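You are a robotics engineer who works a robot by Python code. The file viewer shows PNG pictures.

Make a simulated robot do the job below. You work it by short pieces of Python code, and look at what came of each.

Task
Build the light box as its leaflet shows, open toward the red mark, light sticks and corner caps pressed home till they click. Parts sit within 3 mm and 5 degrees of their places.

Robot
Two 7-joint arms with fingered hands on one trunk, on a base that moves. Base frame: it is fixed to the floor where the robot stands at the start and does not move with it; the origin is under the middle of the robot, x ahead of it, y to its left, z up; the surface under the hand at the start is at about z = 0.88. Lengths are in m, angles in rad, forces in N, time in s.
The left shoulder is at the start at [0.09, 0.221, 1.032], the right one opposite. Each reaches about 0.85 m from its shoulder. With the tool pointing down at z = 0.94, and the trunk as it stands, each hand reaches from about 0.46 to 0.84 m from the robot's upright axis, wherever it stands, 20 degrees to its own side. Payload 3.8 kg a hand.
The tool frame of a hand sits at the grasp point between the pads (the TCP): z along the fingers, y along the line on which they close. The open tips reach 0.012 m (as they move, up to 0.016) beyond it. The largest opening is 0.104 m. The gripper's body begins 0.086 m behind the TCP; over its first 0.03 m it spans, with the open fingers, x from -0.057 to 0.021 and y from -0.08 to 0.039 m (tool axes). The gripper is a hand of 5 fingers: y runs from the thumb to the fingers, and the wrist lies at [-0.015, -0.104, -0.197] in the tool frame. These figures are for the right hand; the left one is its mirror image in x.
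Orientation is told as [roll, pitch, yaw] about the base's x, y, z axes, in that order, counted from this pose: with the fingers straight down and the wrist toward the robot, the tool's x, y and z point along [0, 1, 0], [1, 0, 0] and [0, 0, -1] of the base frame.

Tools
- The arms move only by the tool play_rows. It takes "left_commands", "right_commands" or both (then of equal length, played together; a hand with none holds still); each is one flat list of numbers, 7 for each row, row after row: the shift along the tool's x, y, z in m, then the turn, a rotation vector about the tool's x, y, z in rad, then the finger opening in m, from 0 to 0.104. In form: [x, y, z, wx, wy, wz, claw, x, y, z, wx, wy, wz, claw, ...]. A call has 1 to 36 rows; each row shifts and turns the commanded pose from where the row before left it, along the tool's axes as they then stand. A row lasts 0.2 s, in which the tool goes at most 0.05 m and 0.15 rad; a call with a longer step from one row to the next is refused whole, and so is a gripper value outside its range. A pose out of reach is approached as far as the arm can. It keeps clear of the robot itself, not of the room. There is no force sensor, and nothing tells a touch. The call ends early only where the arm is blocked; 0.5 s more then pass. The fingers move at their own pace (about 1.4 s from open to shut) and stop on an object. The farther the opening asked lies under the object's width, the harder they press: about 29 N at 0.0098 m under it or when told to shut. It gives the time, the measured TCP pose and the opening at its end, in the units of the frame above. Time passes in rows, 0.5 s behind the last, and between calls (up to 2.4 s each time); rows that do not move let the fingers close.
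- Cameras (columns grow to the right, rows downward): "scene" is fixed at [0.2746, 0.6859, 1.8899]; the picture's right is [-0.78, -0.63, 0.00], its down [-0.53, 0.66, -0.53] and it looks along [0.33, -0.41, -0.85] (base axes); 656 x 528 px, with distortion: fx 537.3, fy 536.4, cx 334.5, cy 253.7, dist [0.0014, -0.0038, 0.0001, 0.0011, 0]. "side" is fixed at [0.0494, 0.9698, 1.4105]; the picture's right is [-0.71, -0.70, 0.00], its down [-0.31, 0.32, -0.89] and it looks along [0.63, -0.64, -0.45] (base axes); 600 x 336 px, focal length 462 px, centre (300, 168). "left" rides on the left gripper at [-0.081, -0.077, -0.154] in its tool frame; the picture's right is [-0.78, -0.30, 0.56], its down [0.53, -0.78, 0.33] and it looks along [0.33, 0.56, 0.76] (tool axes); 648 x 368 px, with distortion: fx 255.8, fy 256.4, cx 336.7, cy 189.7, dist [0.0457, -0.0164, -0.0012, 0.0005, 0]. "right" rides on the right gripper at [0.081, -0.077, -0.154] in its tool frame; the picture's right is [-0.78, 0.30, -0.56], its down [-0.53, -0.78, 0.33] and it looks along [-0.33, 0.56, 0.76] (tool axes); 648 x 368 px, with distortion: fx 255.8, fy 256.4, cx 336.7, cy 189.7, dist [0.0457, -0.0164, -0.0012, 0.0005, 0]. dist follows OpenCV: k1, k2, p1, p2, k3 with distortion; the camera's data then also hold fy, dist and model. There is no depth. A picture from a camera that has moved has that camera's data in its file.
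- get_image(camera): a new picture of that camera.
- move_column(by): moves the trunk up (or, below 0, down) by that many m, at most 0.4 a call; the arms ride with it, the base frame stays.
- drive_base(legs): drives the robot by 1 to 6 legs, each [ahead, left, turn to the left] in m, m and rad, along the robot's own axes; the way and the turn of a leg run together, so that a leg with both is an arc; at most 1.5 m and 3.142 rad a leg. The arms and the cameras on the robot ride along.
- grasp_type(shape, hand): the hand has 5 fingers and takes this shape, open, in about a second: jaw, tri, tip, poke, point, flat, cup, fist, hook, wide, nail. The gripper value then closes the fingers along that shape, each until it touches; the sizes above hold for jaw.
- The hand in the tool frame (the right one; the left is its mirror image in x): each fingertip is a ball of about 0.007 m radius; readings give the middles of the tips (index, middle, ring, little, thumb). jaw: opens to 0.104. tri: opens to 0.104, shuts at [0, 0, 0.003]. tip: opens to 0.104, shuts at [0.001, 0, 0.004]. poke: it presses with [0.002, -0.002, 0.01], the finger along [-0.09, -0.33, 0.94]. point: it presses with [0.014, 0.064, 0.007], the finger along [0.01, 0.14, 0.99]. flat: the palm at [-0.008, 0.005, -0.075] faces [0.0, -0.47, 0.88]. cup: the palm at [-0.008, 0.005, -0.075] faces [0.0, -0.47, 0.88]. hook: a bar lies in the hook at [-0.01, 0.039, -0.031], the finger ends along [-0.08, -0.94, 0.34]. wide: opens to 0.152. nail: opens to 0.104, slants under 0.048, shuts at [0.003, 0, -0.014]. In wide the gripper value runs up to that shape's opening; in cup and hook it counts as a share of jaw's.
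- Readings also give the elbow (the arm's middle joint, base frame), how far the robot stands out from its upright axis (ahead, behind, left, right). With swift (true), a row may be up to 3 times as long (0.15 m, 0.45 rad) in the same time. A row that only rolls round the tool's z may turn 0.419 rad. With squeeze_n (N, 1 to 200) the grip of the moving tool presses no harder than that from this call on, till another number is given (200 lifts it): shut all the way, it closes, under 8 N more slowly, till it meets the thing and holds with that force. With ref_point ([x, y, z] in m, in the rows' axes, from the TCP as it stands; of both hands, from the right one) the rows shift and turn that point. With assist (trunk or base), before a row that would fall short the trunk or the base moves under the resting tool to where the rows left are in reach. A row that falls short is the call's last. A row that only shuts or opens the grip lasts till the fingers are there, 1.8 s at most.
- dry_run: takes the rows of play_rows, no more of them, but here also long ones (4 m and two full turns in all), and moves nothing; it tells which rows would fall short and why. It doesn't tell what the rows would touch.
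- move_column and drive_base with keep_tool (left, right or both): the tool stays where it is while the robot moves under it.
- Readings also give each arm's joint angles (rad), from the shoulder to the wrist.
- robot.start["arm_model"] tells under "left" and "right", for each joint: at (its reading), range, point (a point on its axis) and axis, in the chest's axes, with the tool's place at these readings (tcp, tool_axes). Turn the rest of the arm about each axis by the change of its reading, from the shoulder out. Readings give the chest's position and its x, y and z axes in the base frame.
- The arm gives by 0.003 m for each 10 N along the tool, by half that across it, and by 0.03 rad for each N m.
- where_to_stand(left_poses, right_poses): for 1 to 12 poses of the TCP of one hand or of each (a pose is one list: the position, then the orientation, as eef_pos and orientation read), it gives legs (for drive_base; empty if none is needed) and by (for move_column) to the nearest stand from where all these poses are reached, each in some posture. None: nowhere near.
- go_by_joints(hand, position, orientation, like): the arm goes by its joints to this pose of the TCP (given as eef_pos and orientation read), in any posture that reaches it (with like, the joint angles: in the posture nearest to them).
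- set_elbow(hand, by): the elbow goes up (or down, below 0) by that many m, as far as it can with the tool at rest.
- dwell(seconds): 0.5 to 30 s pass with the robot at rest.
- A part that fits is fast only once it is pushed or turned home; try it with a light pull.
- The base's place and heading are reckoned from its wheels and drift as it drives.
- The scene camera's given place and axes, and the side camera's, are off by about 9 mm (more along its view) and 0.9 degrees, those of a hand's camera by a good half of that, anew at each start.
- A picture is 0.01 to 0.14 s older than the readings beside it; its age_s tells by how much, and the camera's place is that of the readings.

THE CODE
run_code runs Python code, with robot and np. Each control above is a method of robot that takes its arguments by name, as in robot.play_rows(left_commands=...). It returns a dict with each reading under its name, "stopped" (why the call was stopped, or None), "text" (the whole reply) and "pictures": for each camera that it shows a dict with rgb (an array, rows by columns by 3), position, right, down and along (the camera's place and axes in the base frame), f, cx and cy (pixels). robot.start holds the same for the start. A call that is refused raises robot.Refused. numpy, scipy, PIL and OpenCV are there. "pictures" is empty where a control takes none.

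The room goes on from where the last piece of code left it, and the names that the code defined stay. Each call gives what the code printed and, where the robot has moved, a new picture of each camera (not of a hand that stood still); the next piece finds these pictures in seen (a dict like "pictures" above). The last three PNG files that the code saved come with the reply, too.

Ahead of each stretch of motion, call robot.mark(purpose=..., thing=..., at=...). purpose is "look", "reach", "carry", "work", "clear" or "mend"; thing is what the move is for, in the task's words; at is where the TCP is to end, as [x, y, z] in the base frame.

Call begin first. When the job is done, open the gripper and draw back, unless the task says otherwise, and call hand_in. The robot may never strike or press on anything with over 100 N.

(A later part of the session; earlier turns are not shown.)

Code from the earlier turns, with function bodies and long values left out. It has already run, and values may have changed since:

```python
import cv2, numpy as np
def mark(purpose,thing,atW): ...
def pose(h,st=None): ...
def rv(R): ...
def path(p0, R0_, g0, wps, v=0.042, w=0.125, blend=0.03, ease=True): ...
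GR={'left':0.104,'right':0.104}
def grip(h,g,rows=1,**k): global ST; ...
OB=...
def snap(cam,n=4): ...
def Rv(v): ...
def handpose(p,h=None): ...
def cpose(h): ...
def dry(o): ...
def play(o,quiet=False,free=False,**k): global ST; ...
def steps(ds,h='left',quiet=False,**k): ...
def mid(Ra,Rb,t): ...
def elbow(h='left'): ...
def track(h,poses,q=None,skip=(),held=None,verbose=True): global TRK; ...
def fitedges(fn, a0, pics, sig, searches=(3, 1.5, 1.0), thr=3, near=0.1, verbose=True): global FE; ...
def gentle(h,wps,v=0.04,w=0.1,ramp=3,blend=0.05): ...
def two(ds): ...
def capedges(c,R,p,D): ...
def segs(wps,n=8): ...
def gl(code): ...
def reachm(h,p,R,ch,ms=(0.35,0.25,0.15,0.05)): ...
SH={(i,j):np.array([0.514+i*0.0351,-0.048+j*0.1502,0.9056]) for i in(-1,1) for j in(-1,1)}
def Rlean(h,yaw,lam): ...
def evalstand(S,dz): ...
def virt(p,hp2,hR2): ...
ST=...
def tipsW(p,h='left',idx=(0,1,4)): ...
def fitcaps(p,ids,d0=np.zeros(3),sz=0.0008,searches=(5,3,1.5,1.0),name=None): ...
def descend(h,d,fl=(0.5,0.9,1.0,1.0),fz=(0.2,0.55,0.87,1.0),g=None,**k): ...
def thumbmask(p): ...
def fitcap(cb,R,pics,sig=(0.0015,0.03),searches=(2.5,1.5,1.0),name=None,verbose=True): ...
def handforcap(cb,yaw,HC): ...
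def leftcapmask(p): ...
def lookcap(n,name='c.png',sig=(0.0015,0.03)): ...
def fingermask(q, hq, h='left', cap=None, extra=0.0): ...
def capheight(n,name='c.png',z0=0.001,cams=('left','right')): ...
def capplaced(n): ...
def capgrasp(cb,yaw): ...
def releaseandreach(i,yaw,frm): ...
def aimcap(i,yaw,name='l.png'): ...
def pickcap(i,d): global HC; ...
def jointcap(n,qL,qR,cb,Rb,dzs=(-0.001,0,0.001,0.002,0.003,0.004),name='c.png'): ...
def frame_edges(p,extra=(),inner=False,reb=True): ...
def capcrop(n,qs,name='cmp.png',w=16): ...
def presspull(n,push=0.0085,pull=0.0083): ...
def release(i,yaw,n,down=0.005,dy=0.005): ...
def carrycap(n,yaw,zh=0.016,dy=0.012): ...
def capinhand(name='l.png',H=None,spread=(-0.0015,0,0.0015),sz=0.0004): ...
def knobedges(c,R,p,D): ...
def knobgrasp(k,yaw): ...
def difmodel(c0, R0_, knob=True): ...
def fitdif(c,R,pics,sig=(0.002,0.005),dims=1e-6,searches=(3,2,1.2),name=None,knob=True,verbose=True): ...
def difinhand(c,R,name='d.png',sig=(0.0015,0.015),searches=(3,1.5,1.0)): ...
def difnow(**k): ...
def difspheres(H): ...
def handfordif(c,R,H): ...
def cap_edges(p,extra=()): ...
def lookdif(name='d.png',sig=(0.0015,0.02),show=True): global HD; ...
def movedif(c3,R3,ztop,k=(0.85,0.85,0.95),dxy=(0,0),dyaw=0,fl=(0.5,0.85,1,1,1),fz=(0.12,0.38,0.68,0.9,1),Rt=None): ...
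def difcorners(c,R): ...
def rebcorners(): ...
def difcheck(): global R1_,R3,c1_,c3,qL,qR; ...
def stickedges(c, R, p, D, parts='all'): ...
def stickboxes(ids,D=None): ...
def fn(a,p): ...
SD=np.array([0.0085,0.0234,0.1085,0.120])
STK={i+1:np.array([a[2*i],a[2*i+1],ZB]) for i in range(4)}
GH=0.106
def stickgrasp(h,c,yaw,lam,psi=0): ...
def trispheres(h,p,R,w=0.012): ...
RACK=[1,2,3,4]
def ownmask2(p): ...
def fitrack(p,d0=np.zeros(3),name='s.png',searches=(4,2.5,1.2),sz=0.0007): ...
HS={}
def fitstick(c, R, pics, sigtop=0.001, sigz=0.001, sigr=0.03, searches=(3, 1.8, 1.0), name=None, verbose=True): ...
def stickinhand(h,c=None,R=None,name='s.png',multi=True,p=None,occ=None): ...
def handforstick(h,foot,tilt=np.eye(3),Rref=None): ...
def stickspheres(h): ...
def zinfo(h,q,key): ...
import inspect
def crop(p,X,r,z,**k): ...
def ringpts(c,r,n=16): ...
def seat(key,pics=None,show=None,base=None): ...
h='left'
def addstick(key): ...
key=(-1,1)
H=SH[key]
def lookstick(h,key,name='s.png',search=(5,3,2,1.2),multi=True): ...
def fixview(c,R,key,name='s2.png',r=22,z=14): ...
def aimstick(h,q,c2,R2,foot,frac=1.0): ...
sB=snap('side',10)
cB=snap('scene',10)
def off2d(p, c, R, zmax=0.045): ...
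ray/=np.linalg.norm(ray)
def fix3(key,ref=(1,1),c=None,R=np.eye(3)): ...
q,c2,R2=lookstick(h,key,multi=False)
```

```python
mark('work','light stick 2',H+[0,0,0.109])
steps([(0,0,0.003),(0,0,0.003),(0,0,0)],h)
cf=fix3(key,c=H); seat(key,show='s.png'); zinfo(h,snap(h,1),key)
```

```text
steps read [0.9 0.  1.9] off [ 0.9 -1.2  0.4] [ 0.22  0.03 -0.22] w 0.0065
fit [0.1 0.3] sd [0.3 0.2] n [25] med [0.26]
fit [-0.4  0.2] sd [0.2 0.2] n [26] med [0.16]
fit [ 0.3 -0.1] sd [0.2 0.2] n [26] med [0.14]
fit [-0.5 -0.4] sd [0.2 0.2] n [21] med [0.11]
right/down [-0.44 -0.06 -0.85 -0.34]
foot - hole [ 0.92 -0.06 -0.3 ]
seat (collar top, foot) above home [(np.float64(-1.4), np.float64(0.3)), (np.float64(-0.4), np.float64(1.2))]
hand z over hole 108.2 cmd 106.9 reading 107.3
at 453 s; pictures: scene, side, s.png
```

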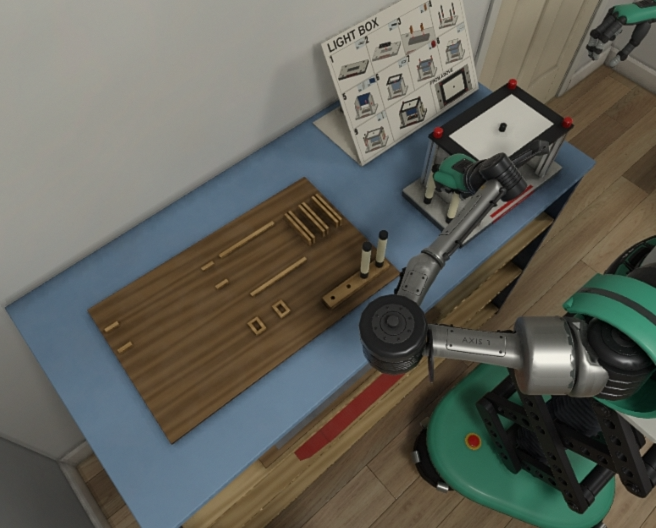

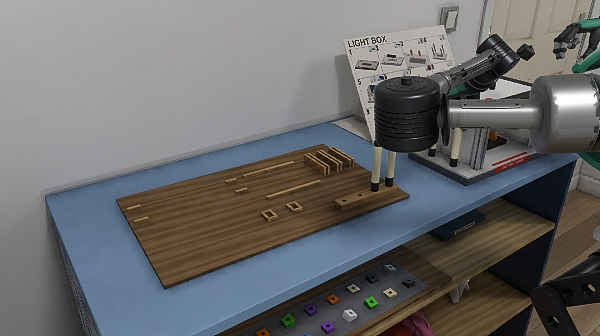

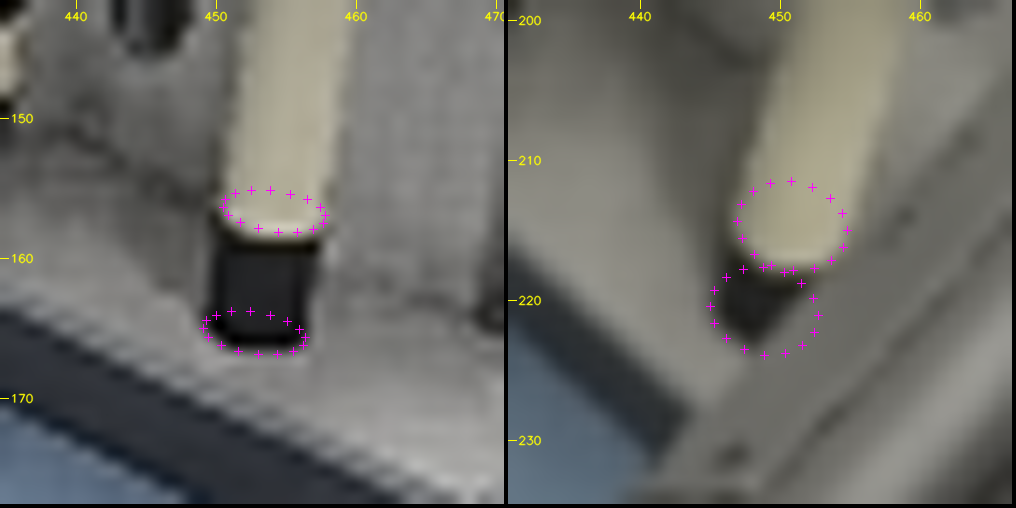

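```python
steps([(0,0,0.002),(0,0,0.0012),(0,0,0)],h)
cf=fix3(key,c=H); seat(key,show='s.png'); zinfo(h,snap(h,1),key); print(ST['left_fingertips'])
```

```text
steps read [-1.1  0.5  0. ] off [-0.2 -0.7 -2.8] [ 0.22  0.03 -0.22] w 0.0074
fit [-0.1  0.2] sd [0.3 0.2] n [25] med [0.2]
fit [-0.6  0.1] sd [0.2 0.2] n [26] med [0.2]
fit [ 0.4 -0.1] sd [0.2 0.2] n [26] med [0.13]
fit [-0.7 -0.6] sd [0.2 0.2] n [21] med [0.09]
right/down [-0.45 -0.2  -1.03 -0.53]
foot - hole [ 1.15 -0.17 -0.27]
seat (collar top, foot) above home [(np.float64(-1.3), np.float64(0.5)), (np.float64(-0.2), np.float64(1.8))]
hand z over hole 107.4 cmd 110.1 reading 107.3
[[-0.0095, 0.0044, 0.0024], [0.0125, 0.0106, 0.0032], [0.0253, -0.0033, -0.066], [0.0365, -0.006, -0.0701], [0.0003, -0.0104, 0.0016]]
at 454 s; pictures: scene, side, s.png
```

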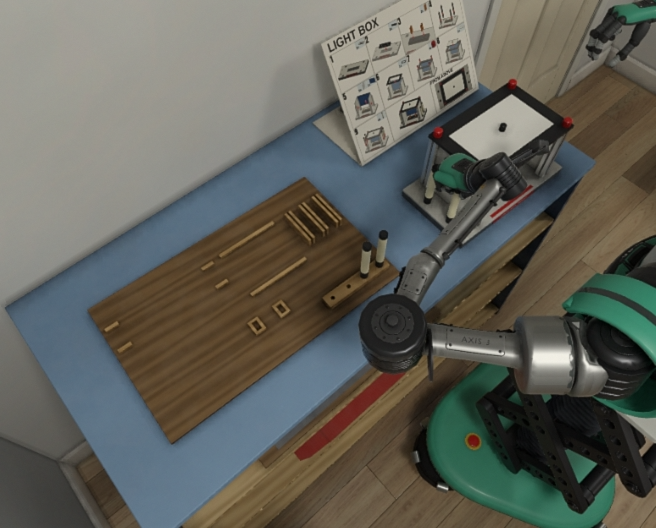

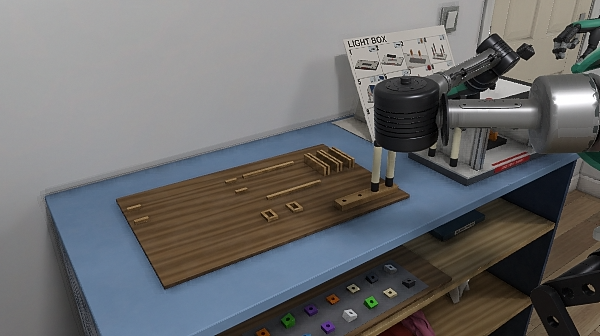

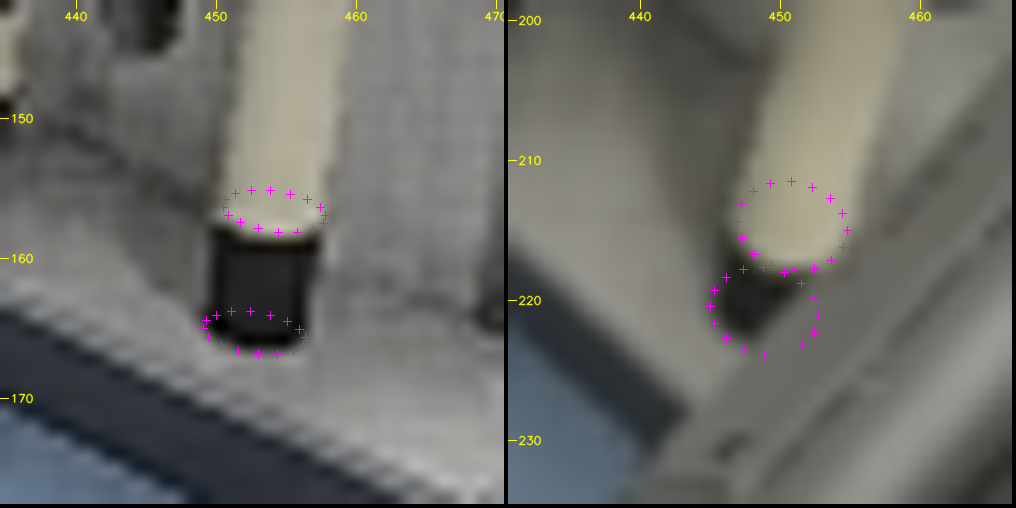

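```python
addstick((-1,1))
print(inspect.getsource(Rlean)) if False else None
print(np.round(Rlean('left',-6,15),3),np.round(Rlean('right',6,15),3))
print('right now',cpose('right'),np.round(ST['right_joint angles'],2),np.round(elbow('right'),2),GR)
def tryR(yaw,lam):
    pgR,RgR=stickgrasp('right',STK[4]+[0.001,0,0],yaw,lam)
    pr,Rr=cpose('right')
    print('== yaw',yaw,'lam',lam)
    q_=track('right',segs([(pr,Rr),(np.array([0.48,-0.22,1.16]),mid(Rr,RgR,0.5)),(np.array([0.48,0.15,1.16]),RgR),(pgR+[0,0,0.05],RgR)],10))
    q_=track('right',[(pgR,RgR,0.032)],q_,skip=('st4',))
    for k_ in((1,-1),(-1,-1)):
        pH=SH[k_]+(pgR-STK[4]); q2_=track('right',segs([(pgR+[0,0,0.05],RgR),(np.array([0.48,0.15,1.25]),RgR),(np.array([pH[0],pH[1]-0.02,1.25]),RgR),(pH+[0,-0.02,0.05],RgR),(pH,RgR)],10),q_)
for yaw,lam in((6,15),(6,18),(15,17),(25,17)): tryR(yaw,lam)
```

```text
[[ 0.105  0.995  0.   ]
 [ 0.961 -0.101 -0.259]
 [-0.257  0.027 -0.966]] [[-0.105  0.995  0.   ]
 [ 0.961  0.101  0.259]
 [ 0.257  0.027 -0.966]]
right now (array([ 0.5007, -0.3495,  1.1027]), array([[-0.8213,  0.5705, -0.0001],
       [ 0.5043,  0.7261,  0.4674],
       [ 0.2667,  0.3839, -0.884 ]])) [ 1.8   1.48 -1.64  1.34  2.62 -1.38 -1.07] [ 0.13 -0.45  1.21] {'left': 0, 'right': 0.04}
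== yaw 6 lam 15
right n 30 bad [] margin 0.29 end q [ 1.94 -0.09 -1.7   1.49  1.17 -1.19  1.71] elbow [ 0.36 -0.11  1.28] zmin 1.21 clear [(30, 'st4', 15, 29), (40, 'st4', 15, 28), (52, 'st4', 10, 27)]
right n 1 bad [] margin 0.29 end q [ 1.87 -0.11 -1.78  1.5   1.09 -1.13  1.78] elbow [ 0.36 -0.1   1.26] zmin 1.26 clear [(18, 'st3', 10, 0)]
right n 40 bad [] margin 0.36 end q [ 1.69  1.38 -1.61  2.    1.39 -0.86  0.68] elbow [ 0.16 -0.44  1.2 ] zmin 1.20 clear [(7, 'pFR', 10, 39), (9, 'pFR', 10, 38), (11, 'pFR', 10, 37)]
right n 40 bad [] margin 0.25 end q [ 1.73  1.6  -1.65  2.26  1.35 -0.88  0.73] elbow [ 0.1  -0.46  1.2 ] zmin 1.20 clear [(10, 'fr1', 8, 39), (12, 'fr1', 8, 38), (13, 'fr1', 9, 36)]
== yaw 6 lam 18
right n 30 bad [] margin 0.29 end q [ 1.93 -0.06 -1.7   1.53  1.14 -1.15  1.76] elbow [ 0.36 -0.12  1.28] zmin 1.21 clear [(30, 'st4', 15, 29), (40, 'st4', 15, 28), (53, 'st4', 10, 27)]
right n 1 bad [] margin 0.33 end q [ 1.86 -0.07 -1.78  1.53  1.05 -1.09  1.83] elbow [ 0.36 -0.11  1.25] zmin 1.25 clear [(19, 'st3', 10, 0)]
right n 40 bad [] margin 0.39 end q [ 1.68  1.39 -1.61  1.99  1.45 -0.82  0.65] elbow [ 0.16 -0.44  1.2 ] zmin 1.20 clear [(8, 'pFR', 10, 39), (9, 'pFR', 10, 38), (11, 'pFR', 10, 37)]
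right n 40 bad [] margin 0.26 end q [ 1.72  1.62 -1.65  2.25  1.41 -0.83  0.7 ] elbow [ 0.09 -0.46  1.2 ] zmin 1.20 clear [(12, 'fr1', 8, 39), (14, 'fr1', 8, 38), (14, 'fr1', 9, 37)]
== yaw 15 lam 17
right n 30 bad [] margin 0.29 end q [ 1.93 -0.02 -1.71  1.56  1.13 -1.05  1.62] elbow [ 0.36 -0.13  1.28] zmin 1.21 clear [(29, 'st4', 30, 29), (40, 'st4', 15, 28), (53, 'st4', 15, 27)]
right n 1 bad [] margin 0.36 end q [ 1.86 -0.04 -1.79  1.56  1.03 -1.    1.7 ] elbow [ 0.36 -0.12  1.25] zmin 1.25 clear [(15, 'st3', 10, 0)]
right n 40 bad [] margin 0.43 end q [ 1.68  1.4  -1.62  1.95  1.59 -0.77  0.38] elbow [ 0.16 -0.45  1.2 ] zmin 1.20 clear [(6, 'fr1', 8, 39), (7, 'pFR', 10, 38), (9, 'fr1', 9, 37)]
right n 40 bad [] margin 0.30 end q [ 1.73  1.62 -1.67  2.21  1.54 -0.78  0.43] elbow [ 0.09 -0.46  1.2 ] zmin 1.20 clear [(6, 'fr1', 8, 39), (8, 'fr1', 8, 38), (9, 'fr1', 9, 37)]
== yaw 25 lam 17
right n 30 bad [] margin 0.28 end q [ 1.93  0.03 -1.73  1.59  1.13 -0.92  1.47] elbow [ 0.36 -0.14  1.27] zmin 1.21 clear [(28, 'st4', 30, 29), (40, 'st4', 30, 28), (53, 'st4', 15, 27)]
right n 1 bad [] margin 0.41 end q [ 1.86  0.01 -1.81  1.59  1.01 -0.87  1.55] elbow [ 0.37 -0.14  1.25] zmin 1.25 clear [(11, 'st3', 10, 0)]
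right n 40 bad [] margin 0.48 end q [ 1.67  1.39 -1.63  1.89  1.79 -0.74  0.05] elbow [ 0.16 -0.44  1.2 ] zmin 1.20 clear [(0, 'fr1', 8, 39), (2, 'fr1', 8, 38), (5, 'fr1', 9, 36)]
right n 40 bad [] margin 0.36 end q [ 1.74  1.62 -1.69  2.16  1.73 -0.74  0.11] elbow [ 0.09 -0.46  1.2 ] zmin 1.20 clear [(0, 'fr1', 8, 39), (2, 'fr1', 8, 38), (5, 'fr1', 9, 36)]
at 454 s; pictures: none, as the robot has not moved
```

```python
pc_,Rc_=cpose('left'); p0_=pc_+[0,0,-0.0035]
LAM=17
pgR,RgR=stickgrasp('right',STK[4]+[0.001,0.0005,0],6,LAM); pr,Rr=cpose('right')
Rpark=Rlean('left',10,15); ppark=np.array([0.46,0.58,1.10])
WL=[(p0_+[0,0.008,0.036],Rc_,0.032),(p0_+[0,0.06,0.062],Rc_,0.032),(np.array([0.47,0.32,1.09]),mid(Rc_,Rpark,0.5),0.032),(ppark,Rpark,0.032)]
WR=[(np.array([0.495,-0.26,1.15]),mid(Rr,RgR,0.25),0.036),(np.array([0.49,0.12,1.15]),RgR,0.032),(pgR+[0,-0.02,0.06],RgR,0.032),(pgR+[0,0,0.032],RgR,0.032)]
dl=path(p0_+[0,0.001,0.004],Rc_,0.032,WL,blend=0.03); dr=path(pr,Rr,GR['right'],WR,blend=0.05)
print(len(dl),len(dr))
track('left',dl,skip=('S-11',)); track('right',dr); track('left',[(p0_,Rc_,0.032)],skip=('S-11',))
print(np.round([q[0] for q in dl],3).tolist()); print(np.round([q[0] for q in dr],3).tolist())
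```

```text
14 18
left n 14 bad [] margin 0.19 end q [ 1.57  1.8  -1.25  1.7   1.79 -1.18  0.16] elbow [0.04 0.57 1.21] zmin 1.18 clear [(11, 'fr3', 9, 0), (35, 'fr3', 10, 1), (52, 'st4', 15, 5)]
right n 18 bad [] margin 0.29 end q [ 1.93 -0.08 -1.75  1.52  1.14 -1.12  1.78] elbow [ 0.36 -0.11  1.27] zmin 1.21 clear [(14, 'st4', 15, 17), (29, 'st4', 15, 16), (58, 'st4', 10, 15)]
left n 1 bad [] margin 0.26 end q [ 1.5   0.85 -1.41  2.26  0.89 -1.34  1.39] elbow [0.29 0.48 1.17] zmin 1.17 clear [(6, 'fr3', 8, 0)]
[[0.48, 0.109, 1.035], [0.48, 0.135, 1.06], [0.479, 0.171, 1.073], [0.477, 0.209, 1.079], [0.475, 0.248, 1.083], [0.472, 0.287, 1.087], [0.47, 0.326, 1.09], [0.468, 0.365, 1.092], [0.467, 0.404, 1.093], [0.465, 0.443, 1.095], [0.464, 0.482, 1.096], [0.462, 0.521, 1.098], [0.461, 0.56, 1.099], [0.46, 0.58, 1.1]]
[[0.5, -0.332, 1.112], [0.497, -0.296, 1.13], [0.496, -0.258, 1.143], [0.495, -0.219, 1.149], [0.494, -0.179, 1.15], [0.493, -0.138, 1.15], [0.493, -0.097, 1.15], [0.492, -0.057, 1.15], [0.492, -0.016, 1.15], [0.491, 0.025, 1.15], [0.491, 0.065, 1.15], [0.491, 0.105, 1.146], [0.491, 0.143, 1.136], [0.492, 0.18, 1.12], [0.493, 0.216, 1.102], [0.494, 0.251, 1.082], [0.495, 0.284, 1.06], [0.495, 0.296, 1.043]]
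at 454 s; pictures: none, as the robot has not moved
```

```python
mark('clear','light stick 2',ppark)
play({'left':[(p0_,Rc_,0.02),(p0_,Rc_,0.032),(p0_+[0,0.001,0.004],Rc_,0.032)]},quiet=True)
print(ST['left_grip_width'])
dl2=dl+[dl[-1]]*(len(dr)-len(dl)); o={'left':dl2,'right':dr}
mark('reach','light stick 4',pgR)
if dry(o): play(o,free=True)
h='right'; p=snap(h,6); p['mask']=ownmask2(p); dK=fitrack(p); print(dK*1000); seat((-1,1),show='s2.png')
```

```text
0.0306
dry 18 rows: every row is in reach
left miss mm [ 0.4 -0.7  0.7] deg [ 0.02 -0.11  0.24] w 30.6 q [ 1.61  1.8  -1.26  1.7   1.78 -1.2   0.17] t 460.2
right miss mm [ 0.8 -2.   0.7] deg [ 0.1   0.04 -0.02] w 31.4 q [ 1.89 -0.06 -1.69  1.53  1.1  -1.17  1.75] t 460.2
fit [-0.1 -0.9 -0.5] sd [0.2 0.1 0.4] n [121] med [0.17]
[-0.1089 -0.8571 -0.4976]
seat (collar top, foot) above home [(np.float64(4.5), np.float64(0.7)), (np.float64(-0.1), np.float64(1.6))]
at 460 s; pictures: scene, right, left, side, s.png, s2.png
```

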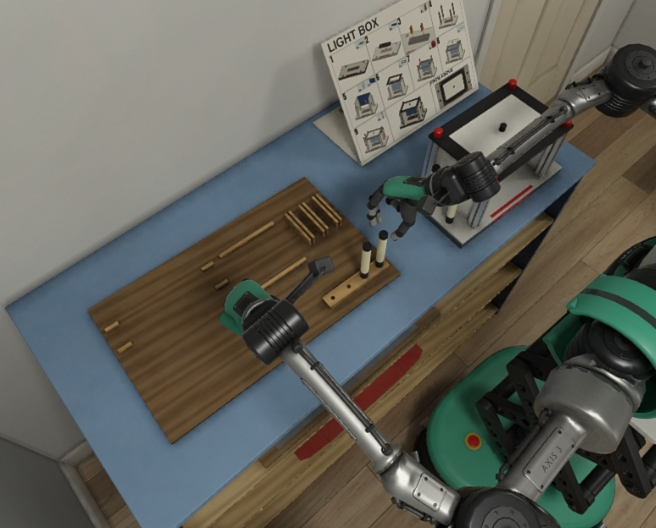

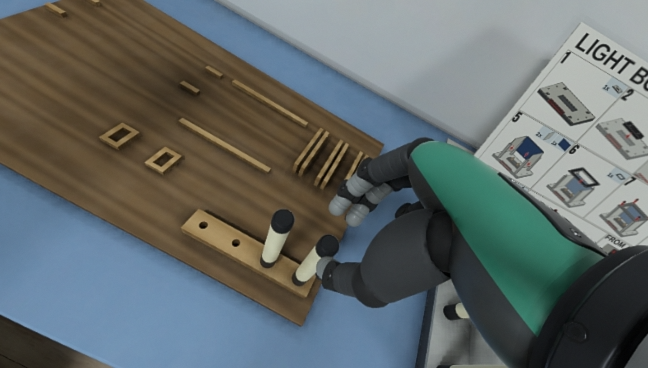

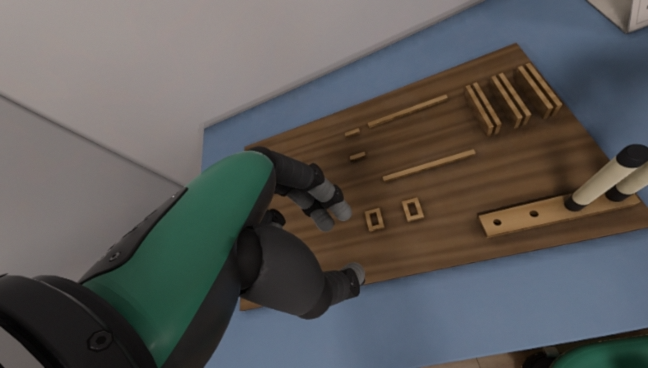

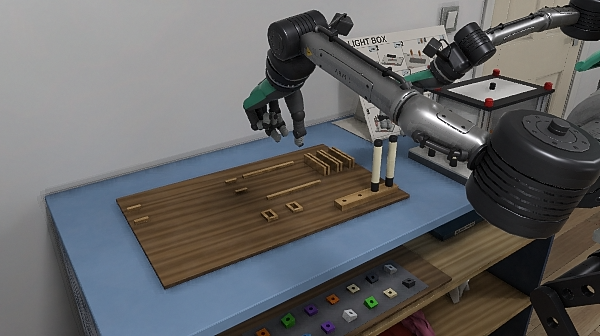

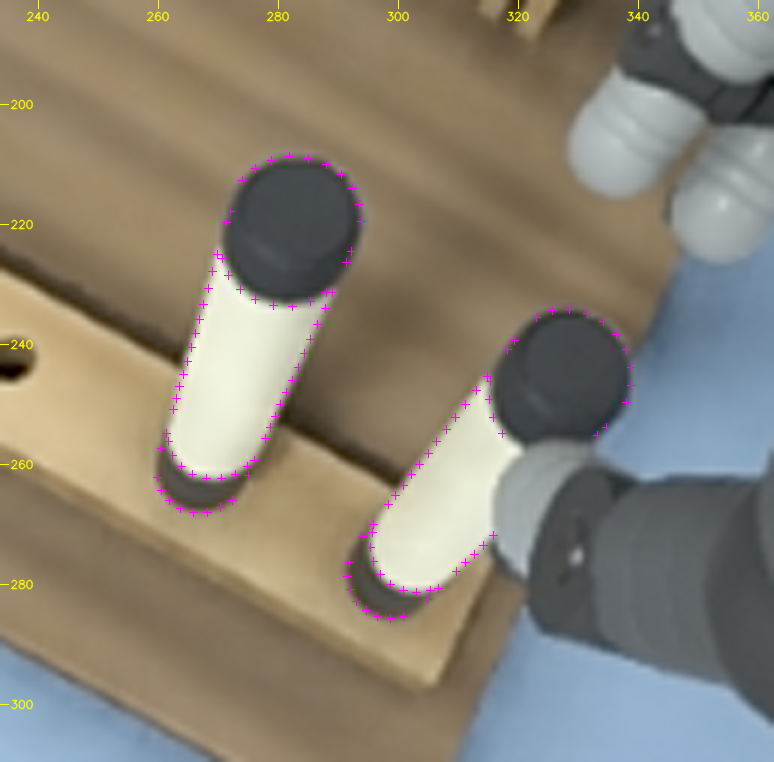

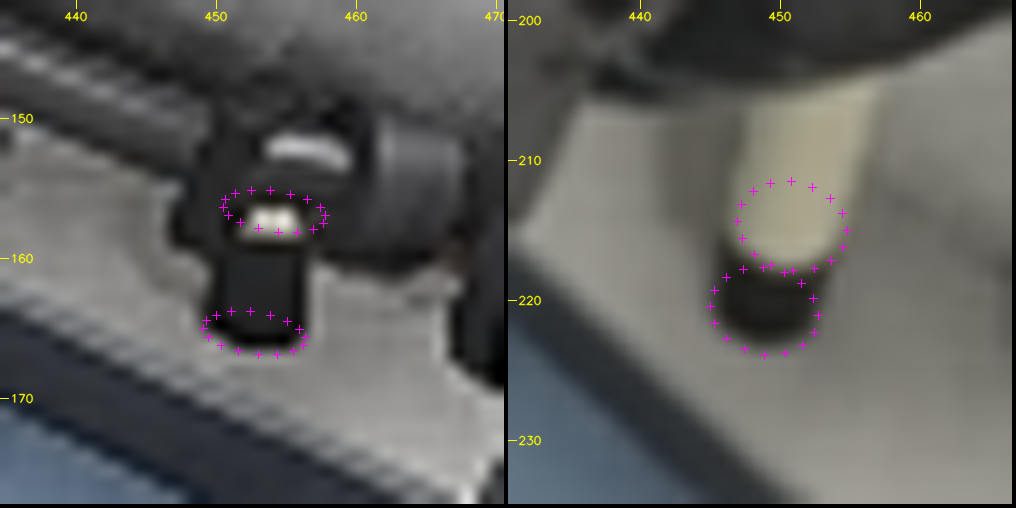

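```python
pg,Rg=stickgrasp(h,STK[4]+dK,6,LAM); pg=pg+Rg@[0,0.0007,0]; hp,hR=handpose(p); d=pg-hp; print(np.round(d*1000,1))
mark('reach','light stick 4',pg)
descend(h,d)
p=snap(h,6); p['mask']=ownmask2(p); dK=fitrack(p,dK); hp,hR=handpose(p)
print('axis pt in tool',np.round((STK[4]+dK+[0,0,GH]-hp)@hR*1000,1), ST['right_fingertips'])
```

```text
[ -0.2   0.4 -32.3]
right miss mm [-0.7 -0.5  3.4] deg [ 0.19  0.04 -0.01] w 31.4 q [ 1.73 -0.06 -1.65  1.53  0.95 -1.22  1.74] t 461.4
fit [-0.4 -0.  -0.4] sd [0.2 0.1 0.3] n [120] med [0.15]
axis pt in tool [-0.9  1.3  5.1] [[0.0086, 0.0234, 0.0045], [-0.0089, 0.0228, 0.0039], [-0.0254, -0.0074, -0.0551], [-0.0361, -0.0085, -0.0613], [0.0002, -0.0234, 0.0028]]
at 461 s; pictures: scene, right, side, s.png
```

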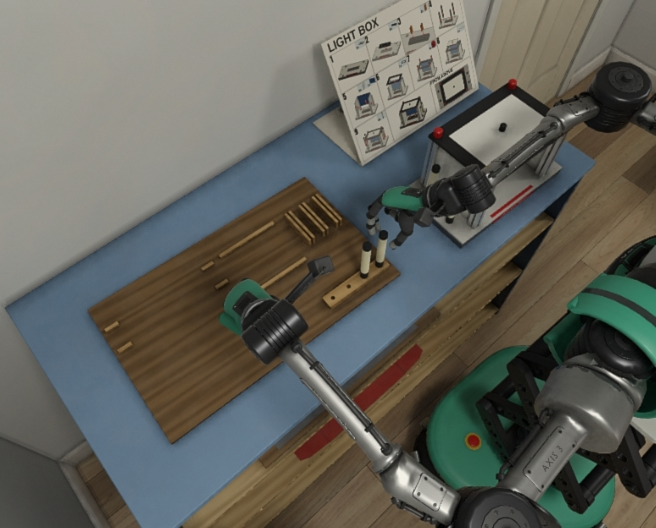

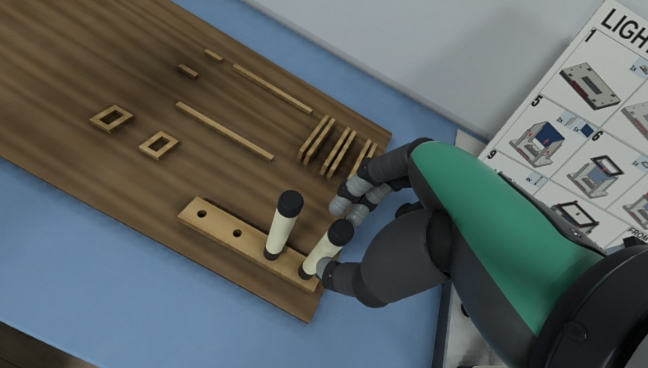

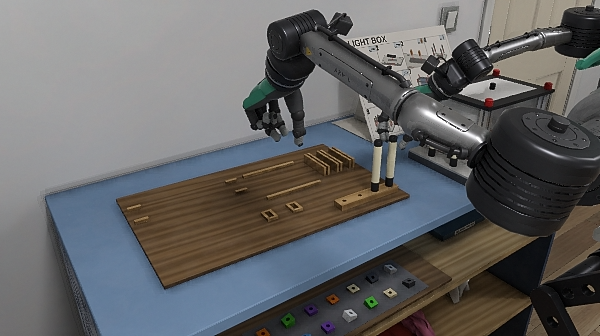

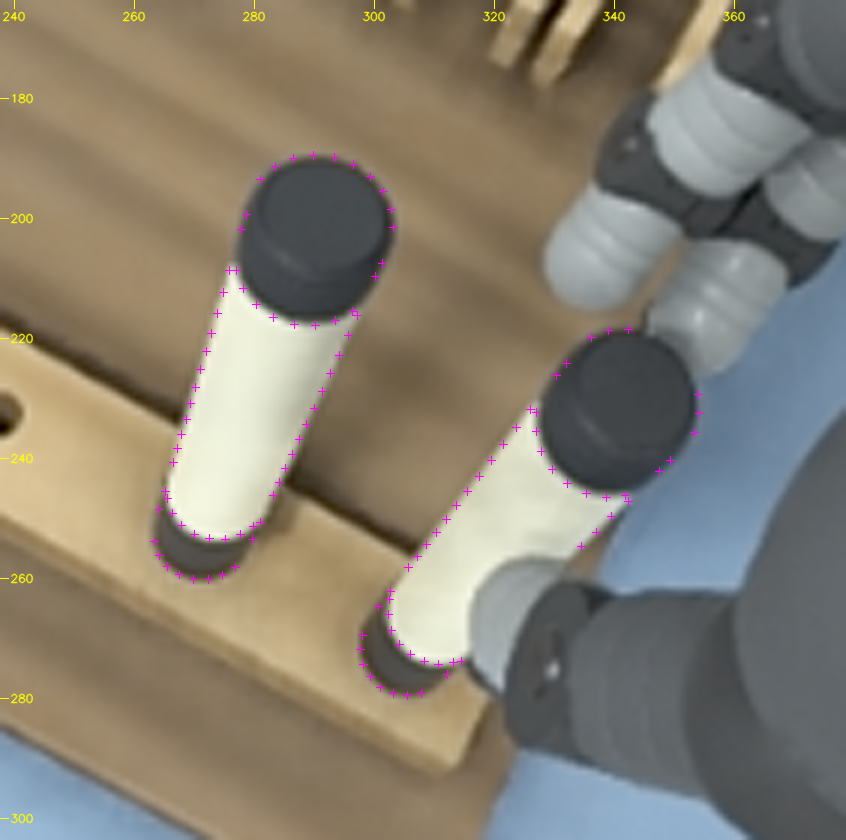

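```python
grip(h,0,squeeze_n=10)
c2,R2,p=stickinhand(h,STK[4]+dK,np.eye(3))
```

```text
grip 0.0129 [[0.0093, 0.0124, 0.0048], [-0.0083, 0.0127, 0.0024], [-0.0249, -0.0066, -0.0579], [-0.0367, -0.0082, -0.0645], [-0.0002, -0.0126, 0.0019]] None
fit [ 495.4  296.4 1007.6    0.1    0.1] sd [0.4 0.1 0.8 1.8 3. ] n [41] med [0.12]
stick foot [494.8 296.9 901.6] tilt xy [ 0.29 -0.27] grip pt in tool [-1.3  1.3  4.7] foot in tool [-32.   -2.2 106.1] [[9.3, 12.4, 4.8], [-8.3, 12.7, 2.4], [-0.2, -12.6, 1.9]]
at 463 s; pictures: scene, right, side, s.png
```

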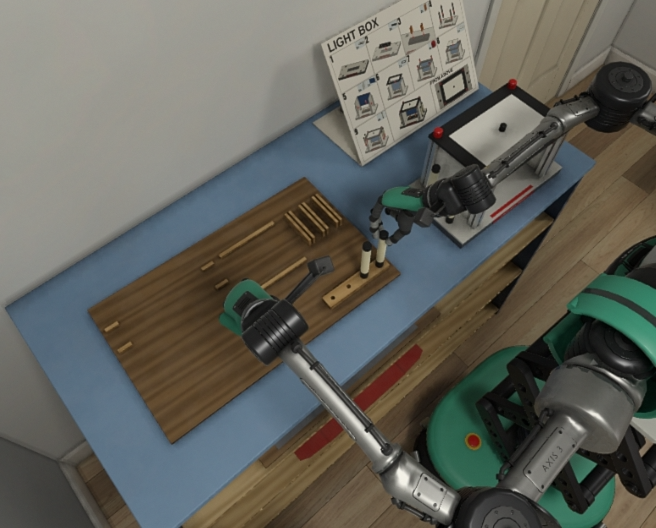

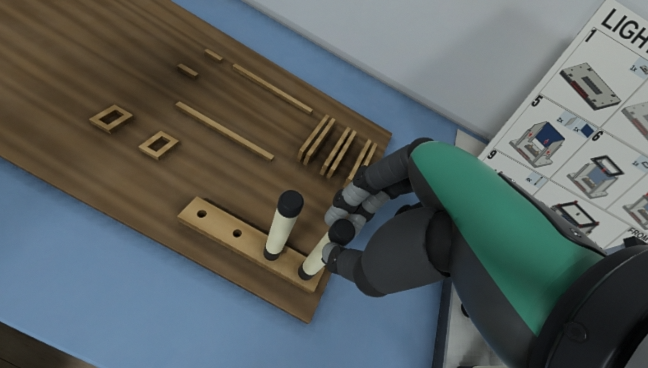

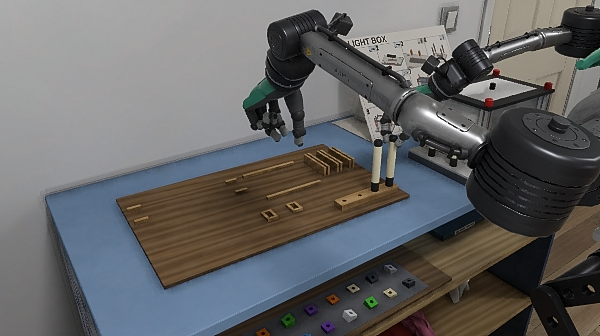

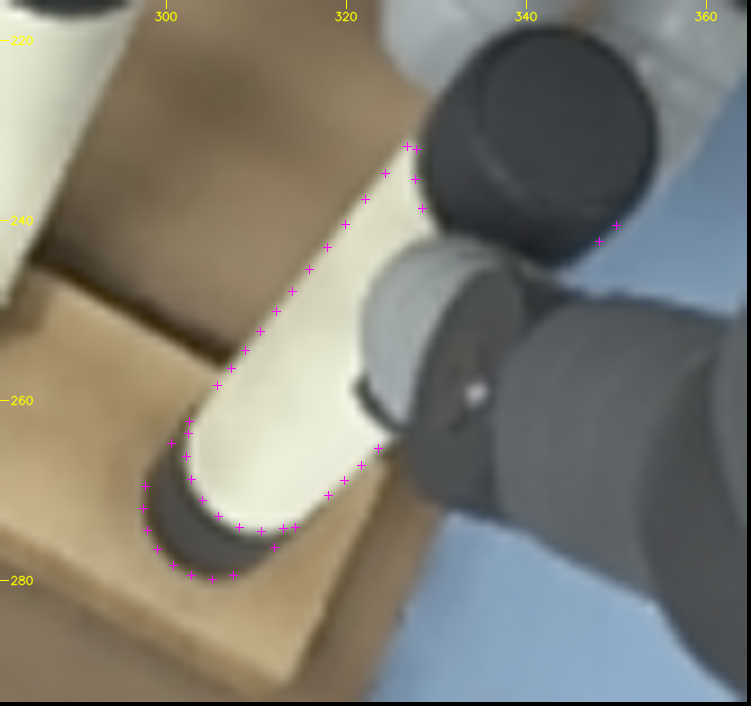

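```python
key=(1,-1); H=SH[key]; pc_,Rc_=cpose(h)
RACK.remove(4); ob4=OB.pop('st4')
pT,RT=handforstick(h,H+[0,-0.005,0.021]); print(pT,np.degrees(rv(RT@Rc_.T)))
def overbox(pc_,Rc_,pT,RT):
    wps=[(pc_+[0,0,0.05],Rc_,0),(np.array([pc_[0],0.24,1.17]),Rc_,0),(np.array([0.5*pc_[0]+0.5*pT[0],0.12,1.25]),Rc_,0),(np.array([pT[0],-0.228,1.25]),RT,0),(np.array([pT[0],-0.228,1.10]),RT,0),(pT,RT,0)]
    return gentle(h,wps,v=0.04,blend=0.04,ramp=4)
o=overbox(pc_,Rc_,pT,RT); print(len(o[h]),np.round([q[0] for q in o[h]],4).tolist())
track(h,o[h][2:-3],held=stickspheres(h)); track(h,o[h][-3:],held=stickspheres(h),skip=('plate',)); dry(o)
```

```text
[ 0.5476 -0.2035  1.0374] [-0.0791 -0.1765  0.    ]
27 [[0.4947, 0.296, 1.019], [0.4947, 0.296, 1.0344], [0.4947, 0.2915, 1.0564], [0.4947, 0.2827, 1.085], [0.4947, 0.266, 1.1195], [0.4955, 0.2469, 1.1522], [0.4991, 0.2222, 1.1797], [0.5053, 0.192, 1.202], [0.5123, 0.1605, 1.223], [0.5185, 0.1278, 1.2403], [0.5231, 0.0923, 1.249], [0.5262, 0.0543, 1.25], [0.5291, 0.0159, 1.25], [0.532, -0.0225, 1.25], [0.5349, -0.0609, 1.25], [0.5378, -0.0992, 1.25], [0.5408, -0.1376, 1.25], [0.5437, -0.176, 1.25], [0.5462, -0.2086, 1.2442], [0.5474, -0.2255, 1.2227], [0.5476, -0.228, 1.1867], [0.5476, -0.228, 1.1482], [0.5476, -0.2254, 1.1102], [0.5476, -0.219, 1.0806], [0.5476, -0.2119, 1.0589], [0.5476, -0.2063, 1.0446], [0.5476, -0.2035, 1.0374]]
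right n 22 bad [] margin 0.36 end q [ 1.54  1.41 -1.26  1.96  1.55 -1.03  0.57] elbow [ 0.16 -0.45  1.2 ] zmin 1.20 clear [(29, 'fr1', 10, 21), (29, 'st3', 1, 0, 'held'), (34, 'fr1', 7, 21, 'held')]
right n 3 bad [] margin 0.51 end q [ 1.81  1.4  -1.68  2.    1.49 -0.88  0.64] elbow [ 0.16 -0.45  1.21] zmin 1.21 clear [(13, 'fr1', 9, 2), (16, 'fr1', 10, 1), (18, 'fr1', 10, 0)]
dry 27 rows: every row is in reach
at 463 s; pictures: scene, side
```

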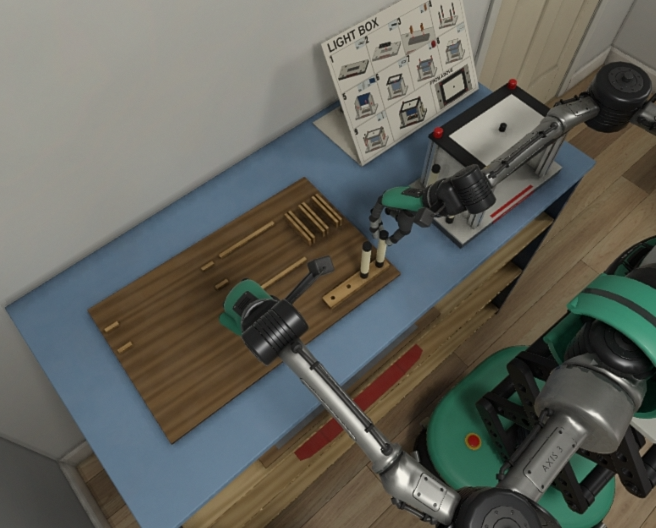

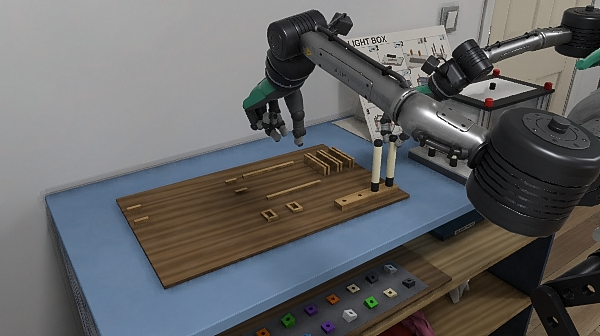

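```python
mark('carry','light stick 4',pT+[0,0.005,-0.021])
play(o,free=True)
q,c2,R2=lookstick(h,key)
```

```text
right miss mm [-1.1 -0.4 -1.1] deg [0.27 0.22 0.11] w 9.4 q [ 1.29  1.39 -1.12  2.    1.44 -0.95  0.62] t 468.9
right lock n 58 / 143 med 0.10 d [-1.  -0.5 -0.4  2.1 -1.2 -0.9]
fit [ 547.3 -205.1 1031.6   -4.2    2.9] sd [0.5 0.2 0.9 2.6 4.8] n [21] med [0.3]
stick foot [ 545.1 -200.9  925.7] tilt xy [ 1.16 -2.25] grip pt in tool [-2.   1.7  4.3] foot in tool [-29.   -3.3 106.7] [[9.3, 12.4, 4.8], [-8.9, 10.3, 4.0], [0.5, -10.1, 2.4]]
TIP - hole [-4.24 -2.26  8.08] foot - hole [-3.99 -2.74 20.07]
at 469 s; pictures: scene, right, side, s.png
```

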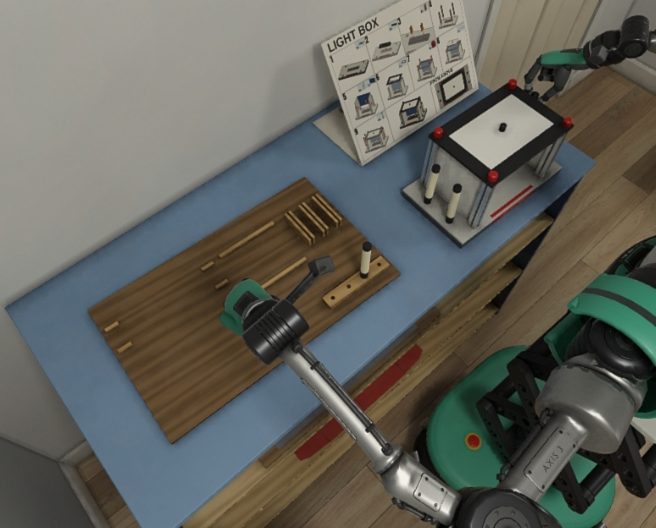

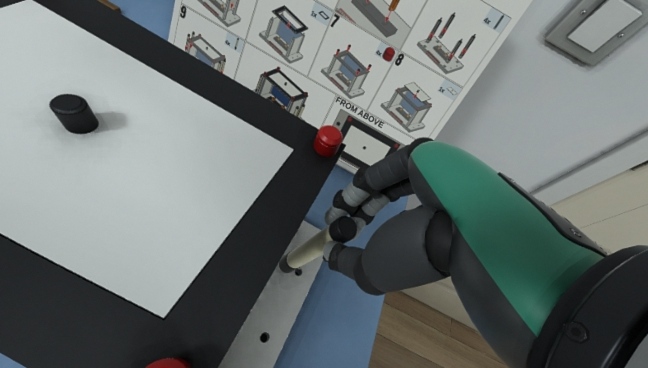

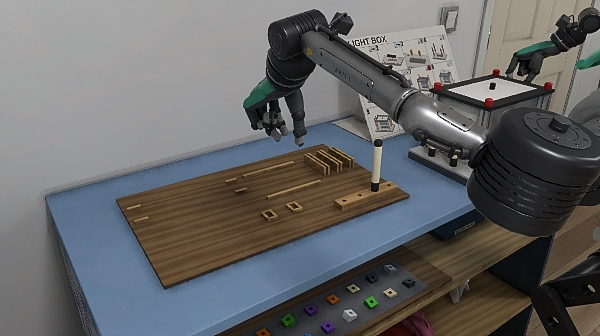

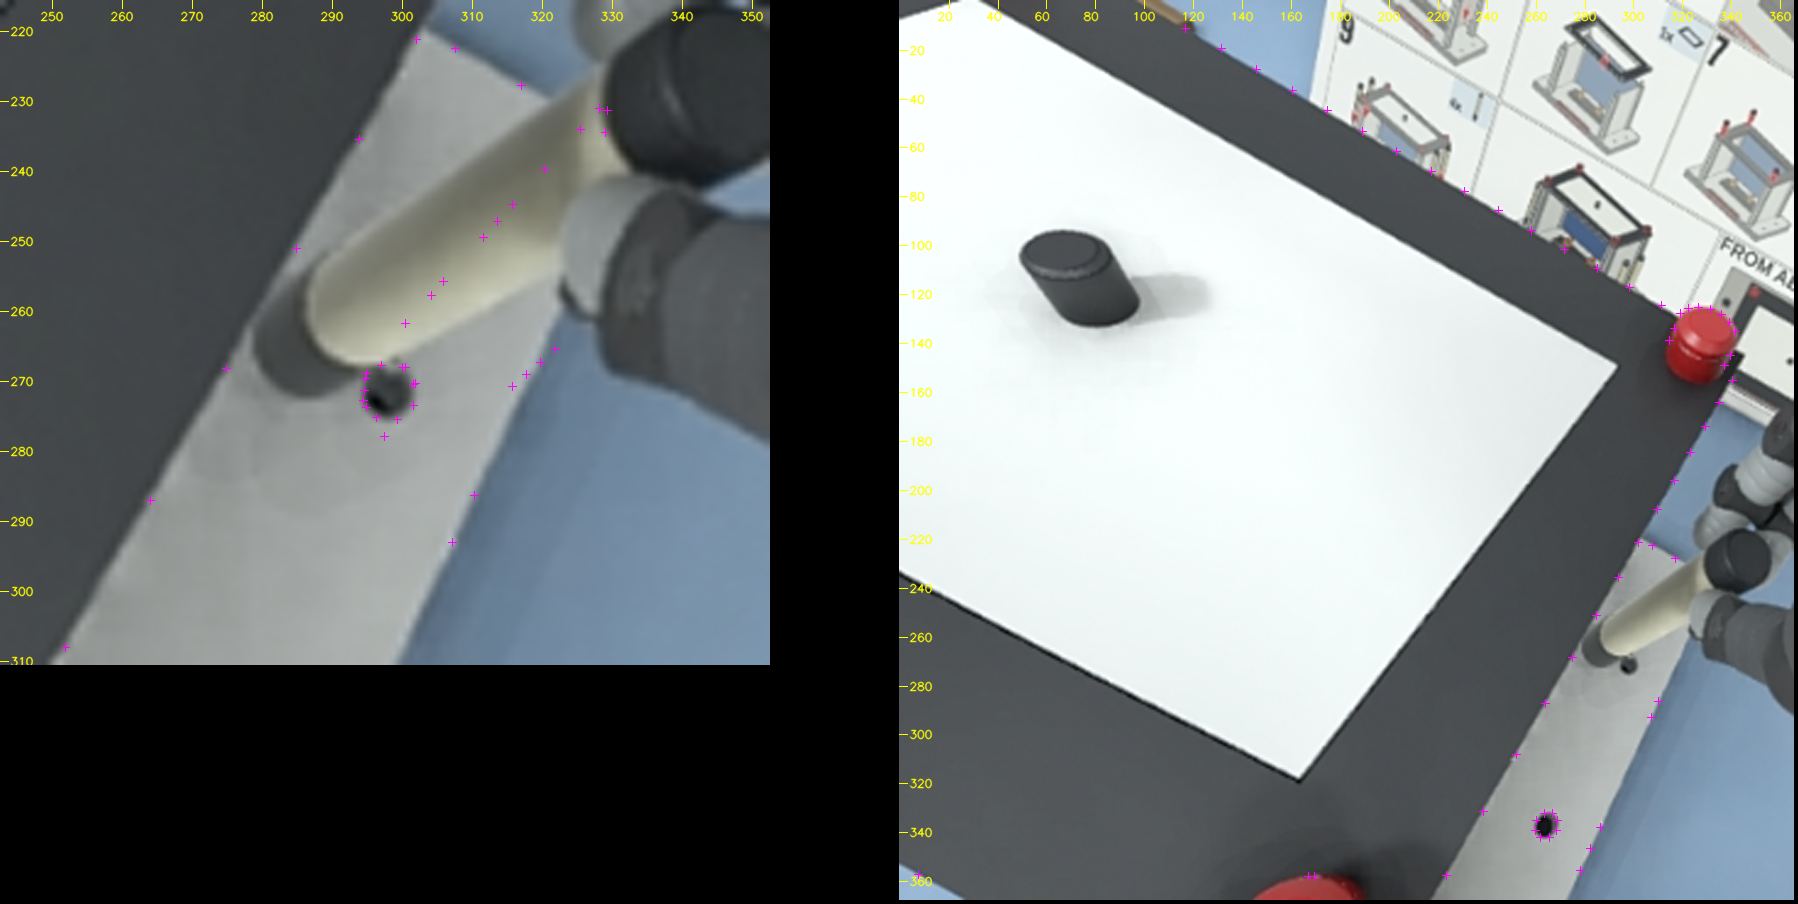

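```python
def widestick(h,q,rng=0.2,n=11):
    hp,hR=handpose(q); c=hp+hR@HS[h][0]; R=hR@HS[h][1]; g0=c+R@[0,0,GH]; res=[]
    for rx in np.linspace(-rng,rng,n):
        for ry in np.linspace(-rng,rng,n):
            Rn=Rv([rx,ry,0])@R
            try: c2,R2=fitstick(g0-Rn@[0,0,GH],Rn,[q],verbose=False); res.append((FE['score'],c2,R2))
            except Exception as e: pass
    res.sort(key=lambda t:-t[0])
    for s,c2,R2 in res[:5]: print(round(s,1),np.round(c2*1000,1),np.round(np.degrees(R2[:2,2]),1))
    s,c2,R2=res[0]; HS[h]=((c2-hp)@hR,hR.T@R2)
import time; t0=time.time(); widestick(h,q); print(time.time()-t0)
q,c2,R2=lookstick(h,key)
```

```text
27.1 [ 542.9 -181.9  927.9] [  3.  -11.4]
27.1 [ 542.9 -181.9  927.9] [  3.  -11.4]
27.0 [ 542.9 -181.9  928. ] [  3.  -11.4]
26.8 [ 543.  -181.8  927.9] [  3.  -11.4]
24.4 [ 551.3 -187.1  927.9] [-1.5 -8.6]
9.879070043563843
right lock n 61 / 146 med 0.10 d [-1.  -0.5 -0.4  2.2 -1.1 -1. ]
fit [ 548.9 -202.8 1031.2    0.5    0.5] sd [0.4 0.1 0.8 2.3 3.1] n [40] med [0.14]
stick foot [ 543.  -182.   927.4] tilt xy [  3.19 -11.26] grip pt in tool [-0.1  3.6  5.3] foot in tool [-10.3  -3.5 110.6] [[9.3, 12.4, 4.8], [-8.9, 10.3, 4.0], [0.5, -10.1, 2.4]]
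TIP - hole [-6.78 18.54 10.1 ] foot - hole [-6.11 16.18 21.85]
at 469 s; pictures: s.png
```

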